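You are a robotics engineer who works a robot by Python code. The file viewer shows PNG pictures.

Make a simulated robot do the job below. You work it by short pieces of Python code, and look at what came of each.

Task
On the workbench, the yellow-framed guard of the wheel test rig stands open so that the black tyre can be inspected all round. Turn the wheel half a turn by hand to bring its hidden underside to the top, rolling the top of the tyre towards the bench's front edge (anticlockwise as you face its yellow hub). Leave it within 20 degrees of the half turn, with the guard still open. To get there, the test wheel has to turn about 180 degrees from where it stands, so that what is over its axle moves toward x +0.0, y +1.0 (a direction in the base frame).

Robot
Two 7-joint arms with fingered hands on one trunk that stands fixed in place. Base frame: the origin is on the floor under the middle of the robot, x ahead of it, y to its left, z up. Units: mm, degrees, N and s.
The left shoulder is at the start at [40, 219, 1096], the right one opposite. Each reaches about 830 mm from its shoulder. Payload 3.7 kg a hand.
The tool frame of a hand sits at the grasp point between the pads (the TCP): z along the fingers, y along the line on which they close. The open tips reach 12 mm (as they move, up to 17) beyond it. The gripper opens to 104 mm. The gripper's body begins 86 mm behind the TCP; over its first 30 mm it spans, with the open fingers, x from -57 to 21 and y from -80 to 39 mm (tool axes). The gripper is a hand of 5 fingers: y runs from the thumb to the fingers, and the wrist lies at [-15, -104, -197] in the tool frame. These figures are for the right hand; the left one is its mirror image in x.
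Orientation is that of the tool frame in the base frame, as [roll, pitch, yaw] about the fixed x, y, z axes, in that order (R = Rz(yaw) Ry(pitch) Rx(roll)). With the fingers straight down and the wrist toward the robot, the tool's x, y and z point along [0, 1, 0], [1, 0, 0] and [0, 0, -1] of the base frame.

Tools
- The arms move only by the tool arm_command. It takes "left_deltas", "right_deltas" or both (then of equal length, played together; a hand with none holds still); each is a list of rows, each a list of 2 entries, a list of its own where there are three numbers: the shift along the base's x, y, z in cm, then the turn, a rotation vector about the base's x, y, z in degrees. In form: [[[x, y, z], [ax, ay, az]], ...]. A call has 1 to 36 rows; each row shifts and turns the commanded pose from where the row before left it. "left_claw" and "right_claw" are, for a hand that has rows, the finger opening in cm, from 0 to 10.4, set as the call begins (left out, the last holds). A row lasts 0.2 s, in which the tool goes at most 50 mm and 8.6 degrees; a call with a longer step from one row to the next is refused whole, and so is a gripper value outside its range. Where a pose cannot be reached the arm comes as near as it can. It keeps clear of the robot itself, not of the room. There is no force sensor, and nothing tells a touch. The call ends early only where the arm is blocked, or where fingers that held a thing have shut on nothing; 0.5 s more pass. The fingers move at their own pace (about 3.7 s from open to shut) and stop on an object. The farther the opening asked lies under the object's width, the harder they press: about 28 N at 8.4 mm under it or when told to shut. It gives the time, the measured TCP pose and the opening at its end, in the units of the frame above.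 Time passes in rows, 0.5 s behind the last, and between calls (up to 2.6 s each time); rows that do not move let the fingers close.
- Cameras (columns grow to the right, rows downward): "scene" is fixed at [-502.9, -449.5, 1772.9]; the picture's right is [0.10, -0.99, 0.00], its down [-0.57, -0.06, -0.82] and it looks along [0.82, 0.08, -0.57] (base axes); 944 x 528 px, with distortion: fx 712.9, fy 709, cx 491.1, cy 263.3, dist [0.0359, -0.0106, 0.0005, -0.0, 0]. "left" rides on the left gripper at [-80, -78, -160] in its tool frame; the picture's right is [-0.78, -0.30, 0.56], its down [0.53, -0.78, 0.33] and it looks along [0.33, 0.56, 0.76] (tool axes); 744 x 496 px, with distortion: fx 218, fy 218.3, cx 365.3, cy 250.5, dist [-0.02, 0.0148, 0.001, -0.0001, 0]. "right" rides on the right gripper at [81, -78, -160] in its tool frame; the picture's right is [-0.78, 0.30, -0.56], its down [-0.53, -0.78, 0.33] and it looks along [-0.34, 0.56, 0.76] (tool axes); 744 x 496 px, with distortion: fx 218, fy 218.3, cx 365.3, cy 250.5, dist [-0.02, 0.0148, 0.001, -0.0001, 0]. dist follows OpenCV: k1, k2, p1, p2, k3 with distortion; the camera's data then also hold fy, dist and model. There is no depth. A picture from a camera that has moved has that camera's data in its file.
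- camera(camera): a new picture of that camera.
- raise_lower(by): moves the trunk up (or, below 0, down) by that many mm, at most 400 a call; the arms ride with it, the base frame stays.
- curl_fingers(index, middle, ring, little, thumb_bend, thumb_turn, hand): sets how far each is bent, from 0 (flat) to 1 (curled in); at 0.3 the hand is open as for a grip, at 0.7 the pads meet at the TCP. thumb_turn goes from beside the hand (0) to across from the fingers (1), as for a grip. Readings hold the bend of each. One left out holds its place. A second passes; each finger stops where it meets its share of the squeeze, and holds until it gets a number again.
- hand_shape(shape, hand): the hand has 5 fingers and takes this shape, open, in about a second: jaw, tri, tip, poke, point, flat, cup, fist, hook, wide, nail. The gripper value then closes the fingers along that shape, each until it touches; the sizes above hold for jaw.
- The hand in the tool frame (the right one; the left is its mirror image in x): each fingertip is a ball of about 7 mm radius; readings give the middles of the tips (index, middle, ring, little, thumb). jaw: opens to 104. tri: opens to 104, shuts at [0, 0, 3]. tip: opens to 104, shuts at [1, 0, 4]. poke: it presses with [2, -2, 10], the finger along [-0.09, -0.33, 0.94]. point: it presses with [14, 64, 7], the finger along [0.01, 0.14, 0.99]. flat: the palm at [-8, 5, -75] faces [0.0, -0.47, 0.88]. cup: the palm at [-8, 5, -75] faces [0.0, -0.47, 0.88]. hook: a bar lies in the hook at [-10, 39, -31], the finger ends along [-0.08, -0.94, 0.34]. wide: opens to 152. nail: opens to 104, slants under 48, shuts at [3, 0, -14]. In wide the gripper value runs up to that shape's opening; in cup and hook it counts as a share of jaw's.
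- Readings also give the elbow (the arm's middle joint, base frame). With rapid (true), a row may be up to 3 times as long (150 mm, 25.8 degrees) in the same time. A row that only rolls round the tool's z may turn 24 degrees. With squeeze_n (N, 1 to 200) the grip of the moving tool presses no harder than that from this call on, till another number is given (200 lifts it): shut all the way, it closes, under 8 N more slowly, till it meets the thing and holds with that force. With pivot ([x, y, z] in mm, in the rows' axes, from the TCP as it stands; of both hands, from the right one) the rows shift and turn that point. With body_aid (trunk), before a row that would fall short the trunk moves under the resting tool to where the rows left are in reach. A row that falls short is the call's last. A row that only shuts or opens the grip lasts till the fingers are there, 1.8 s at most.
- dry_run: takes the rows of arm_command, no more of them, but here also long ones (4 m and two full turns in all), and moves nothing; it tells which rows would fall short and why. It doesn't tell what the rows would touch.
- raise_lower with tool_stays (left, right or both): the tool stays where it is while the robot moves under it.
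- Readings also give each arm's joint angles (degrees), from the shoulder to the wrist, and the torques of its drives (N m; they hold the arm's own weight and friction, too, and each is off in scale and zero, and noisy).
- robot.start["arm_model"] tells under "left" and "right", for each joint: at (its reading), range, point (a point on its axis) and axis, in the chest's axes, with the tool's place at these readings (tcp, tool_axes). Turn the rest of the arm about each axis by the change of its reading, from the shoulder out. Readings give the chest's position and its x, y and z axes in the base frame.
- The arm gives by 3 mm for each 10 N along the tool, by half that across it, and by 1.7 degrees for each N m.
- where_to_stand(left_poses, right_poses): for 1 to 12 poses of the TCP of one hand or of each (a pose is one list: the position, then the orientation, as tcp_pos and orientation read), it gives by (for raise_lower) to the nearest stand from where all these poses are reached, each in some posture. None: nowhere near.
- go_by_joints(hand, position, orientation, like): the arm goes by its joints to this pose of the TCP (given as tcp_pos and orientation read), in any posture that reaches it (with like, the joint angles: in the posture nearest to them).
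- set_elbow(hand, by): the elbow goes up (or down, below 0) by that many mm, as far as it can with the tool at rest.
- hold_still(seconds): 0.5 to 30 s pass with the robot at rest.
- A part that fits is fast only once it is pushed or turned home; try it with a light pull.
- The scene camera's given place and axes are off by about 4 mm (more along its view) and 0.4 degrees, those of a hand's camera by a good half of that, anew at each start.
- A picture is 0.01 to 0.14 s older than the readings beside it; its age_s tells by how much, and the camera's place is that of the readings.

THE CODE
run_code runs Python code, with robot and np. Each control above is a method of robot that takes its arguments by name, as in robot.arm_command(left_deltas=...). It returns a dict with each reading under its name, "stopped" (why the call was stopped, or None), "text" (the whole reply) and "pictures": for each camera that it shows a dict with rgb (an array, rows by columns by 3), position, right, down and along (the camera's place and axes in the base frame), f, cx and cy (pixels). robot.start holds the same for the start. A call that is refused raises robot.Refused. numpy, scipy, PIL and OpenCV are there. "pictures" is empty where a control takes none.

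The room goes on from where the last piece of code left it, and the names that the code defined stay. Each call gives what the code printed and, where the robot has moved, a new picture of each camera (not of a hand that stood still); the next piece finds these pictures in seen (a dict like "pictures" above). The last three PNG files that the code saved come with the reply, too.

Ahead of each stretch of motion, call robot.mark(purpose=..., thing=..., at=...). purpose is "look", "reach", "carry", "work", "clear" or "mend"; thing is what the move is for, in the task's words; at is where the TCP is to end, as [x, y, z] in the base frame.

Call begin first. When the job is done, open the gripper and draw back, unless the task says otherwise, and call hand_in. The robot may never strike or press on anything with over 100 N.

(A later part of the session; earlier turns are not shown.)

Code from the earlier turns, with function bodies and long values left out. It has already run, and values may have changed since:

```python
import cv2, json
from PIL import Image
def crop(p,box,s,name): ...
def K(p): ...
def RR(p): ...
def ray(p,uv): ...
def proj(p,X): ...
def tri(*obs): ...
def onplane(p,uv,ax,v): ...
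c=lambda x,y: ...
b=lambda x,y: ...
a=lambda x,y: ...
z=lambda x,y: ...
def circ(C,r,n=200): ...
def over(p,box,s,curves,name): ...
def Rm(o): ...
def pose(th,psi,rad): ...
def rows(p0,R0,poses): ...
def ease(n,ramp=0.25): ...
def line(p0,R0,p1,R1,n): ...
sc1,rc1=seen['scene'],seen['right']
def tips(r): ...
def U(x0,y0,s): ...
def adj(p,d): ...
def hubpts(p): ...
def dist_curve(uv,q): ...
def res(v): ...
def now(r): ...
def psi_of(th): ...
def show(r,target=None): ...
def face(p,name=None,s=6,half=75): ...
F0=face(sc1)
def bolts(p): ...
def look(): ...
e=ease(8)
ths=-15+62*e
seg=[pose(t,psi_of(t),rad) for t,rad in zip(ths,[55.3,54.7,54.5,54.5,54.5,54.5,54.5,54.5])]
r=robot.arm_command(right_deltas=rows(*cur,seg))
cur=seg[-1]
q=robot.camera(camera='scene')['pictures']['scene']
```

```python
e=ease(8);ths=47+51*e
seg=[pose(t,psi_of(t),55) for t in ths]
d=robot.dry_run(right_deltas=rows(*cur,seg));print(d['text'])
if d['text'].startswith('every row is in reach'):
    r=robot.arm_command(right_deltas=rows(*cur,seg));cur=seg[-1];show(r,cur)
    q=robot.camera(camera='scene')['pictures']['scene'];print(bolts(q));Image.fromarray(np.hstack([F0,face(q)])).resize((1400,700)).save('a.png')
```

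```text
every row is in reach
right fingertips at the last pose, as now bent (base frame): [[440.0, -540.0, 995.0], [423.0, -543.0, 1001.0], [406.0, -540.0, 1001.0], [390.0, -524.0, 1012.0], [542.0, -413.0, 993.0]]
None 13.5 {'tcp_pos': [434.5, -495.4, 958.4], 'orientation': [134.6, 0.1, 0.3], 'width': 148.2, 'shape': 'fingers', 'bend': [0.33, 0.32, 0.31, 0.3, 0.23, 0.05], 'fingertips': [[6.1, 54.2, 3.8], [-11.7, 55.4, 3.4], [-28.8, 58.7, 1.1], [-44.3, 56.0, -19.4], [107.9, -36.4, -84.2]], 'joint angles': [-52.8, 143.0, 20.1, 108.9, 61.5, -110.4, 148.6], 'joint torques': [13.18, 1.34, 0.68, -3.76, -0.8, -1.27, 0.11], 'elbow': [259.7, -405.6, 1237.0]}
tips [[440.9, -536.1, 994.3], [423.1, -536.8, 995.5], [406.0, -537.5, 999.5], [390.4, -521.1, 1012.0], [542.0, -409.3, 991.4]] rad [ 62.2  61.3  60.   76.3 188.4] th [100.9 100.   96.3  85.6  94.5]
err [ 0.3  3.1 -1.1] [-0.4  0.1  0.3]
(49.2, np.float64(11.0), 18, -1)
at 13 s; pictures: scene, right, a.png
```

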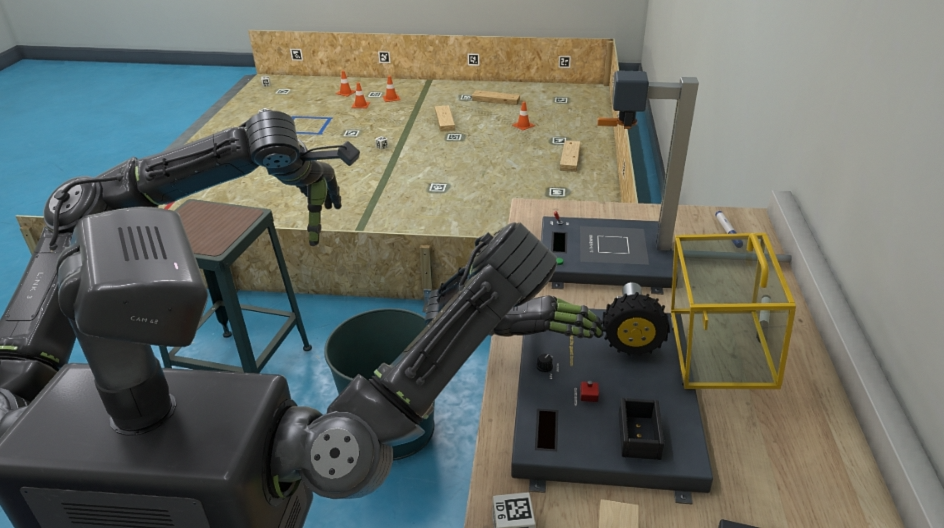

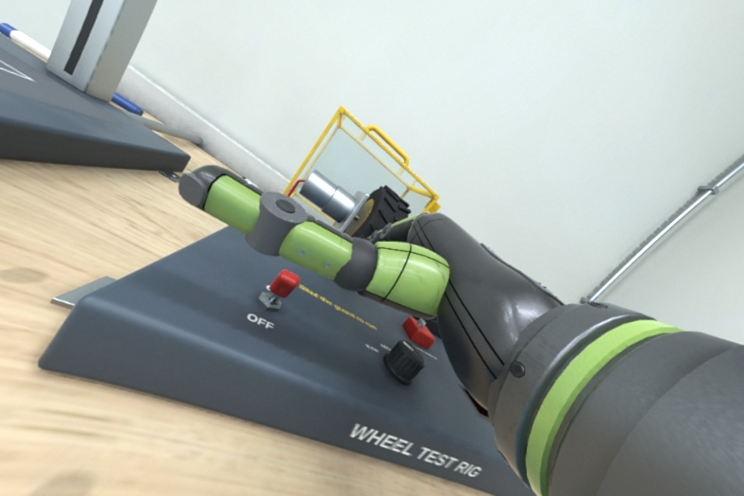

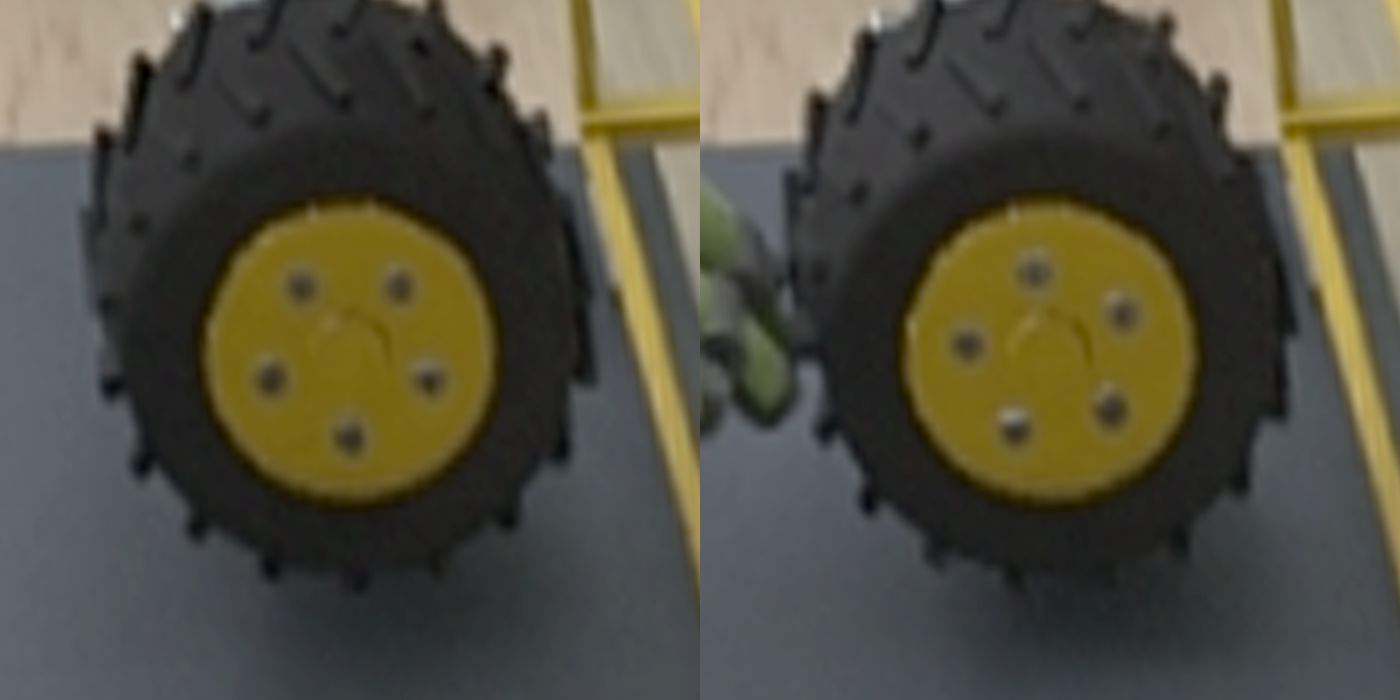

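```python
back=[pose(t,psi_of(t),55) for t in (95.5,92,90)]
away=[pose(*q) for q in [(90,44,59),(90,44,65),(88,43,74),(80,40,85),(68,36,99),(56,32,117),(47,28,138),(41,25,157),(38,23,170),(37,22,175)]]
d=robot.dry_run(right_deltas=rows(*cur,back+away));print(d['text'])
if d['text'].startswith('every row is in reach'):
    robot.mark(purpose='work',thing='test wheel (settle at the half turn)',at=back[-1][0].tolist())
    r=robot.arm_command(right_deltas=rows(*cur,back));cur=back[-1];show(r,cur)
    print(bolts(robot.camera(camera='scene')['pictures']['scene']))
    if r['stopped'] is None:
        robot.mark(purpose='clear',thing='test wheel',at=away[-1][0].tolist())
        r=robot.arm_command(right_deltas=rows(*cur,away));cur=away[-1];show(r,cur)
    q=robot.camera(camera='scene')['pictures']['scene'];print(bolts(q));Image.fromarray(np.hstack([F0,face(q)])).resize((1400,700)).save('a.png')
    Image.fromarray(np.hstack([sc1['rgb'][190:528,480:820],q['rgb'][190:528,480:820]])).resize((1700,845),Image.BICUBIC).save('b.png')
```

```text
every row is in reach
right fingertips at the last pose, as now bent (base frame): [[440.0, -488.0, 1144.0], [423.0, -489.0, 1144.0], [406.0, -489.0, 1148.0], [390.0, -480.0, 1165.0], [542.0, -371.0, 1191.0]]
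None 14.6 {'tcp_pos': [433.2, -493.3, 967.4], 'orientation': [135.6, 0.0, 0.2], 'width': 148.1, 'shape': 'fingers', 'bend': [0.32, 0.32, 0.3, 0.3, 0.23, 0.05], 'fingertips': [[6.6, 56.8, 3.6], [-11.7, 55.4, 3.4], [-26.4, 60.2, 0.1], [-44.3, 56.0, -19.4], [107.9, -36.4, -84.2]], 'joint angles': [-50.9, 142.6, 20.4, 109.4, 62.1, -110.3, 147.2], 'joint torques': [12.22, 1.7, 0.76, -3.46, -0.39, -1.2, 0.12], 'elbow': [249.9, -409.3, 1246.3]}
tips [[440.0, -536.4, 1004.6], [421.6, -535.3, 1003.7], [407.0, -536.5, 1009.4], [389.0, -519.9, 1020.4], [540.8, -408.0, 1002.1]] rad [ 60.8  61.9  60.8  78.6 189.2] th [91.4 92.2 86.8 79.5 91.2]
err [-1.   4.1 -0.4] [-0.28 -0.    0.2 ]
(49.4, np.float64(2.5), 18, -1)
None 17.1 {'tcp_pos': [432.5, -436.6, 1126.5], 'orientation': [157.8, 0.0, 0.1], 'width': 149.1, 'shape': 'fingers', 'bend': [0.3, 0.3, 0.3, 0.3, 0.23, 0.05], 'fingertips': [[6.1, 58.9, 3.2], [-10.7, 59.1, 4.2], [-27.4, 59.0, -0.6], [-44.3, 56.0, -19.4], [107.9, -36.4, -84.2]], 'joint angles': [-26.9, 140.0, 34.5, 101.6, 81.9, -112.4, 118.6], 'joint torques': [10.06, 4.53, 3.57, -3.64, -0.73, -0.4, 0.06], 'elbow': [167.6, -414.7, 1310.7]}
tips [[438.7, -492.3, 1145.8], [421.9, -492.9, 1144.9], [405.2, -491.0, 1149.3], [388.3, -481.2, 1165.6], [540.3, -370.9, 1190.7]] rad [174.7 173.6 178.3 197.2 292. ] th [36.9 36.9 36.5 36.  50.8]
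err [-1.7 -0.6 -0.8] [-0.2 -0.   0.1]
(49.5, np.float64(2.5), 18, -1)
at 17 s; pictures: scene, right, a.png, b.png
```

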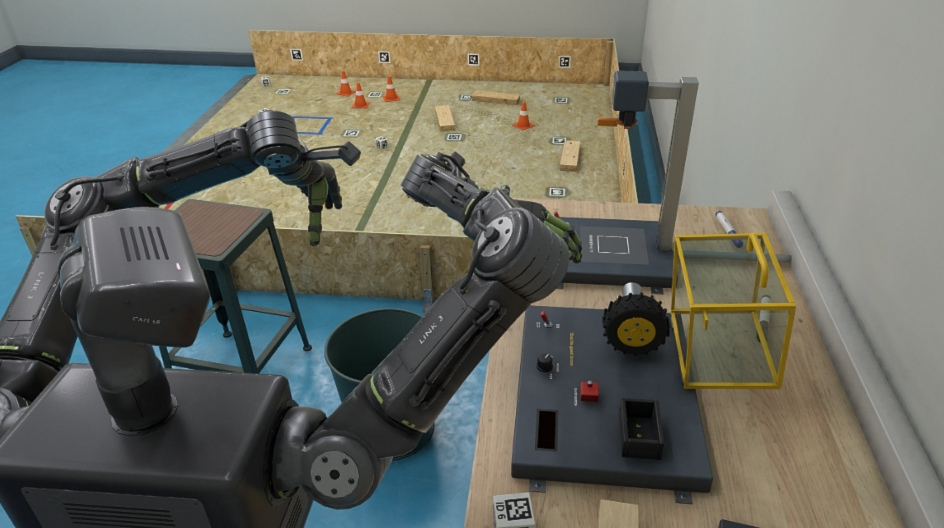

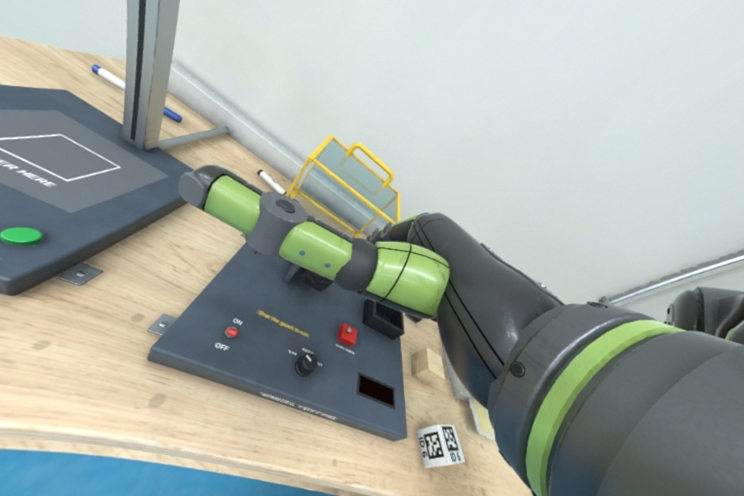

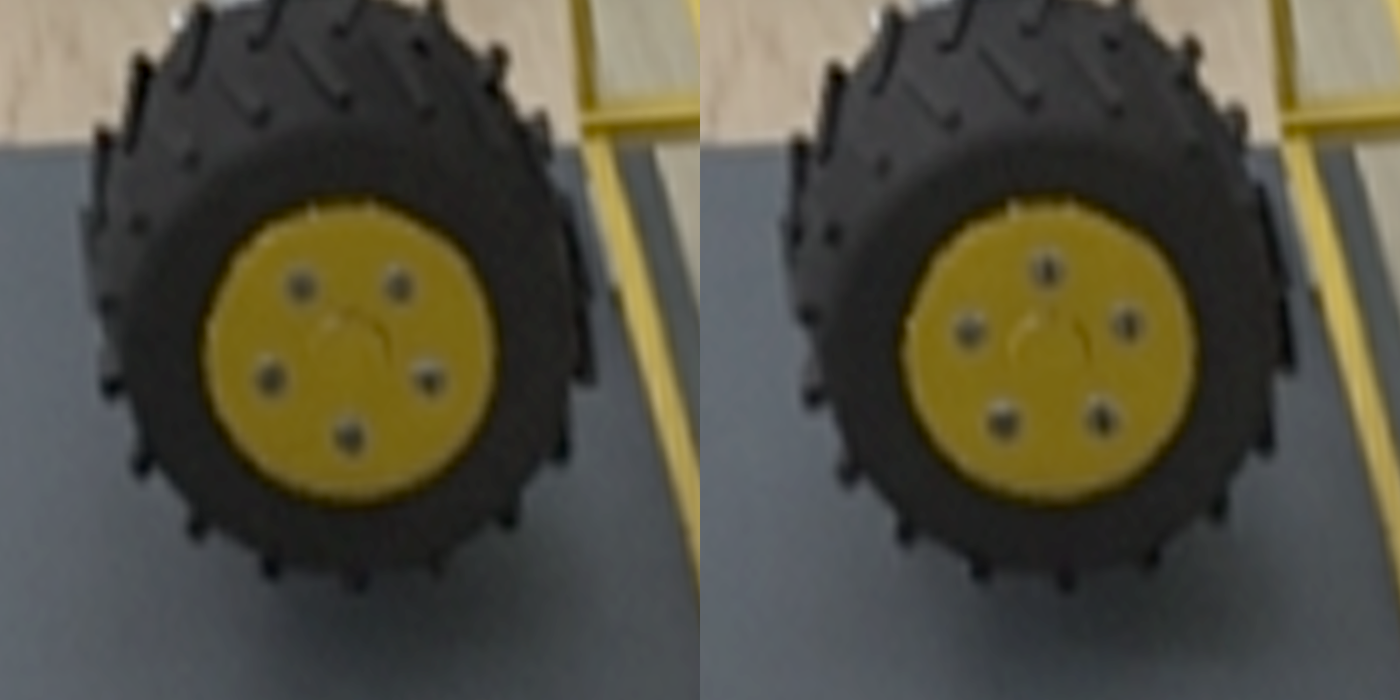

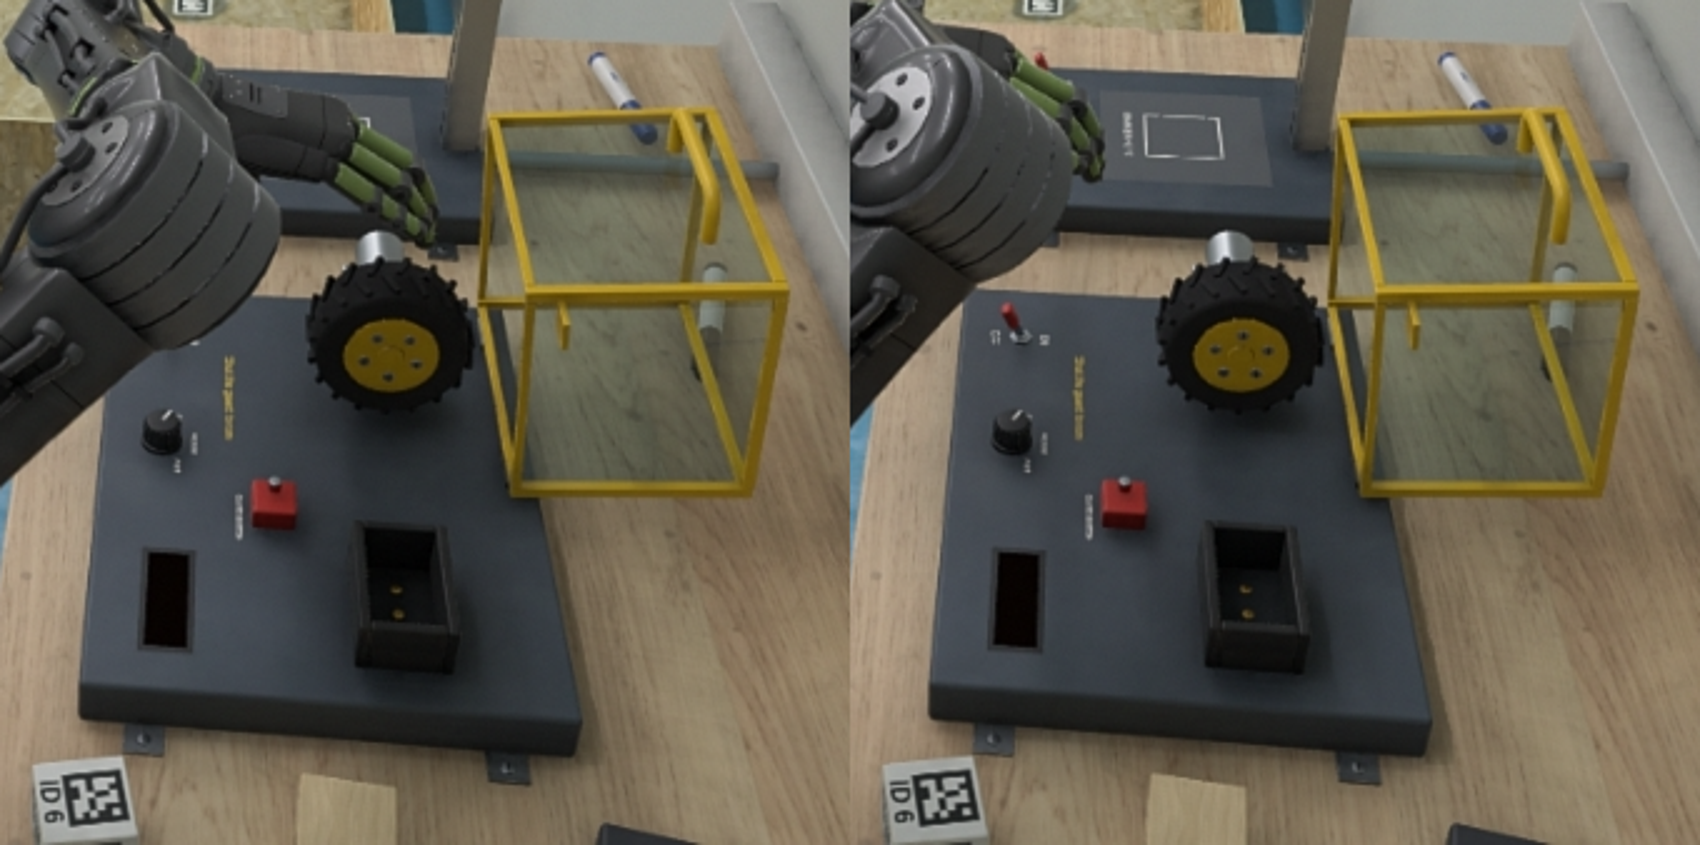

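Request:
hand_in()

```text
Handed in.
```

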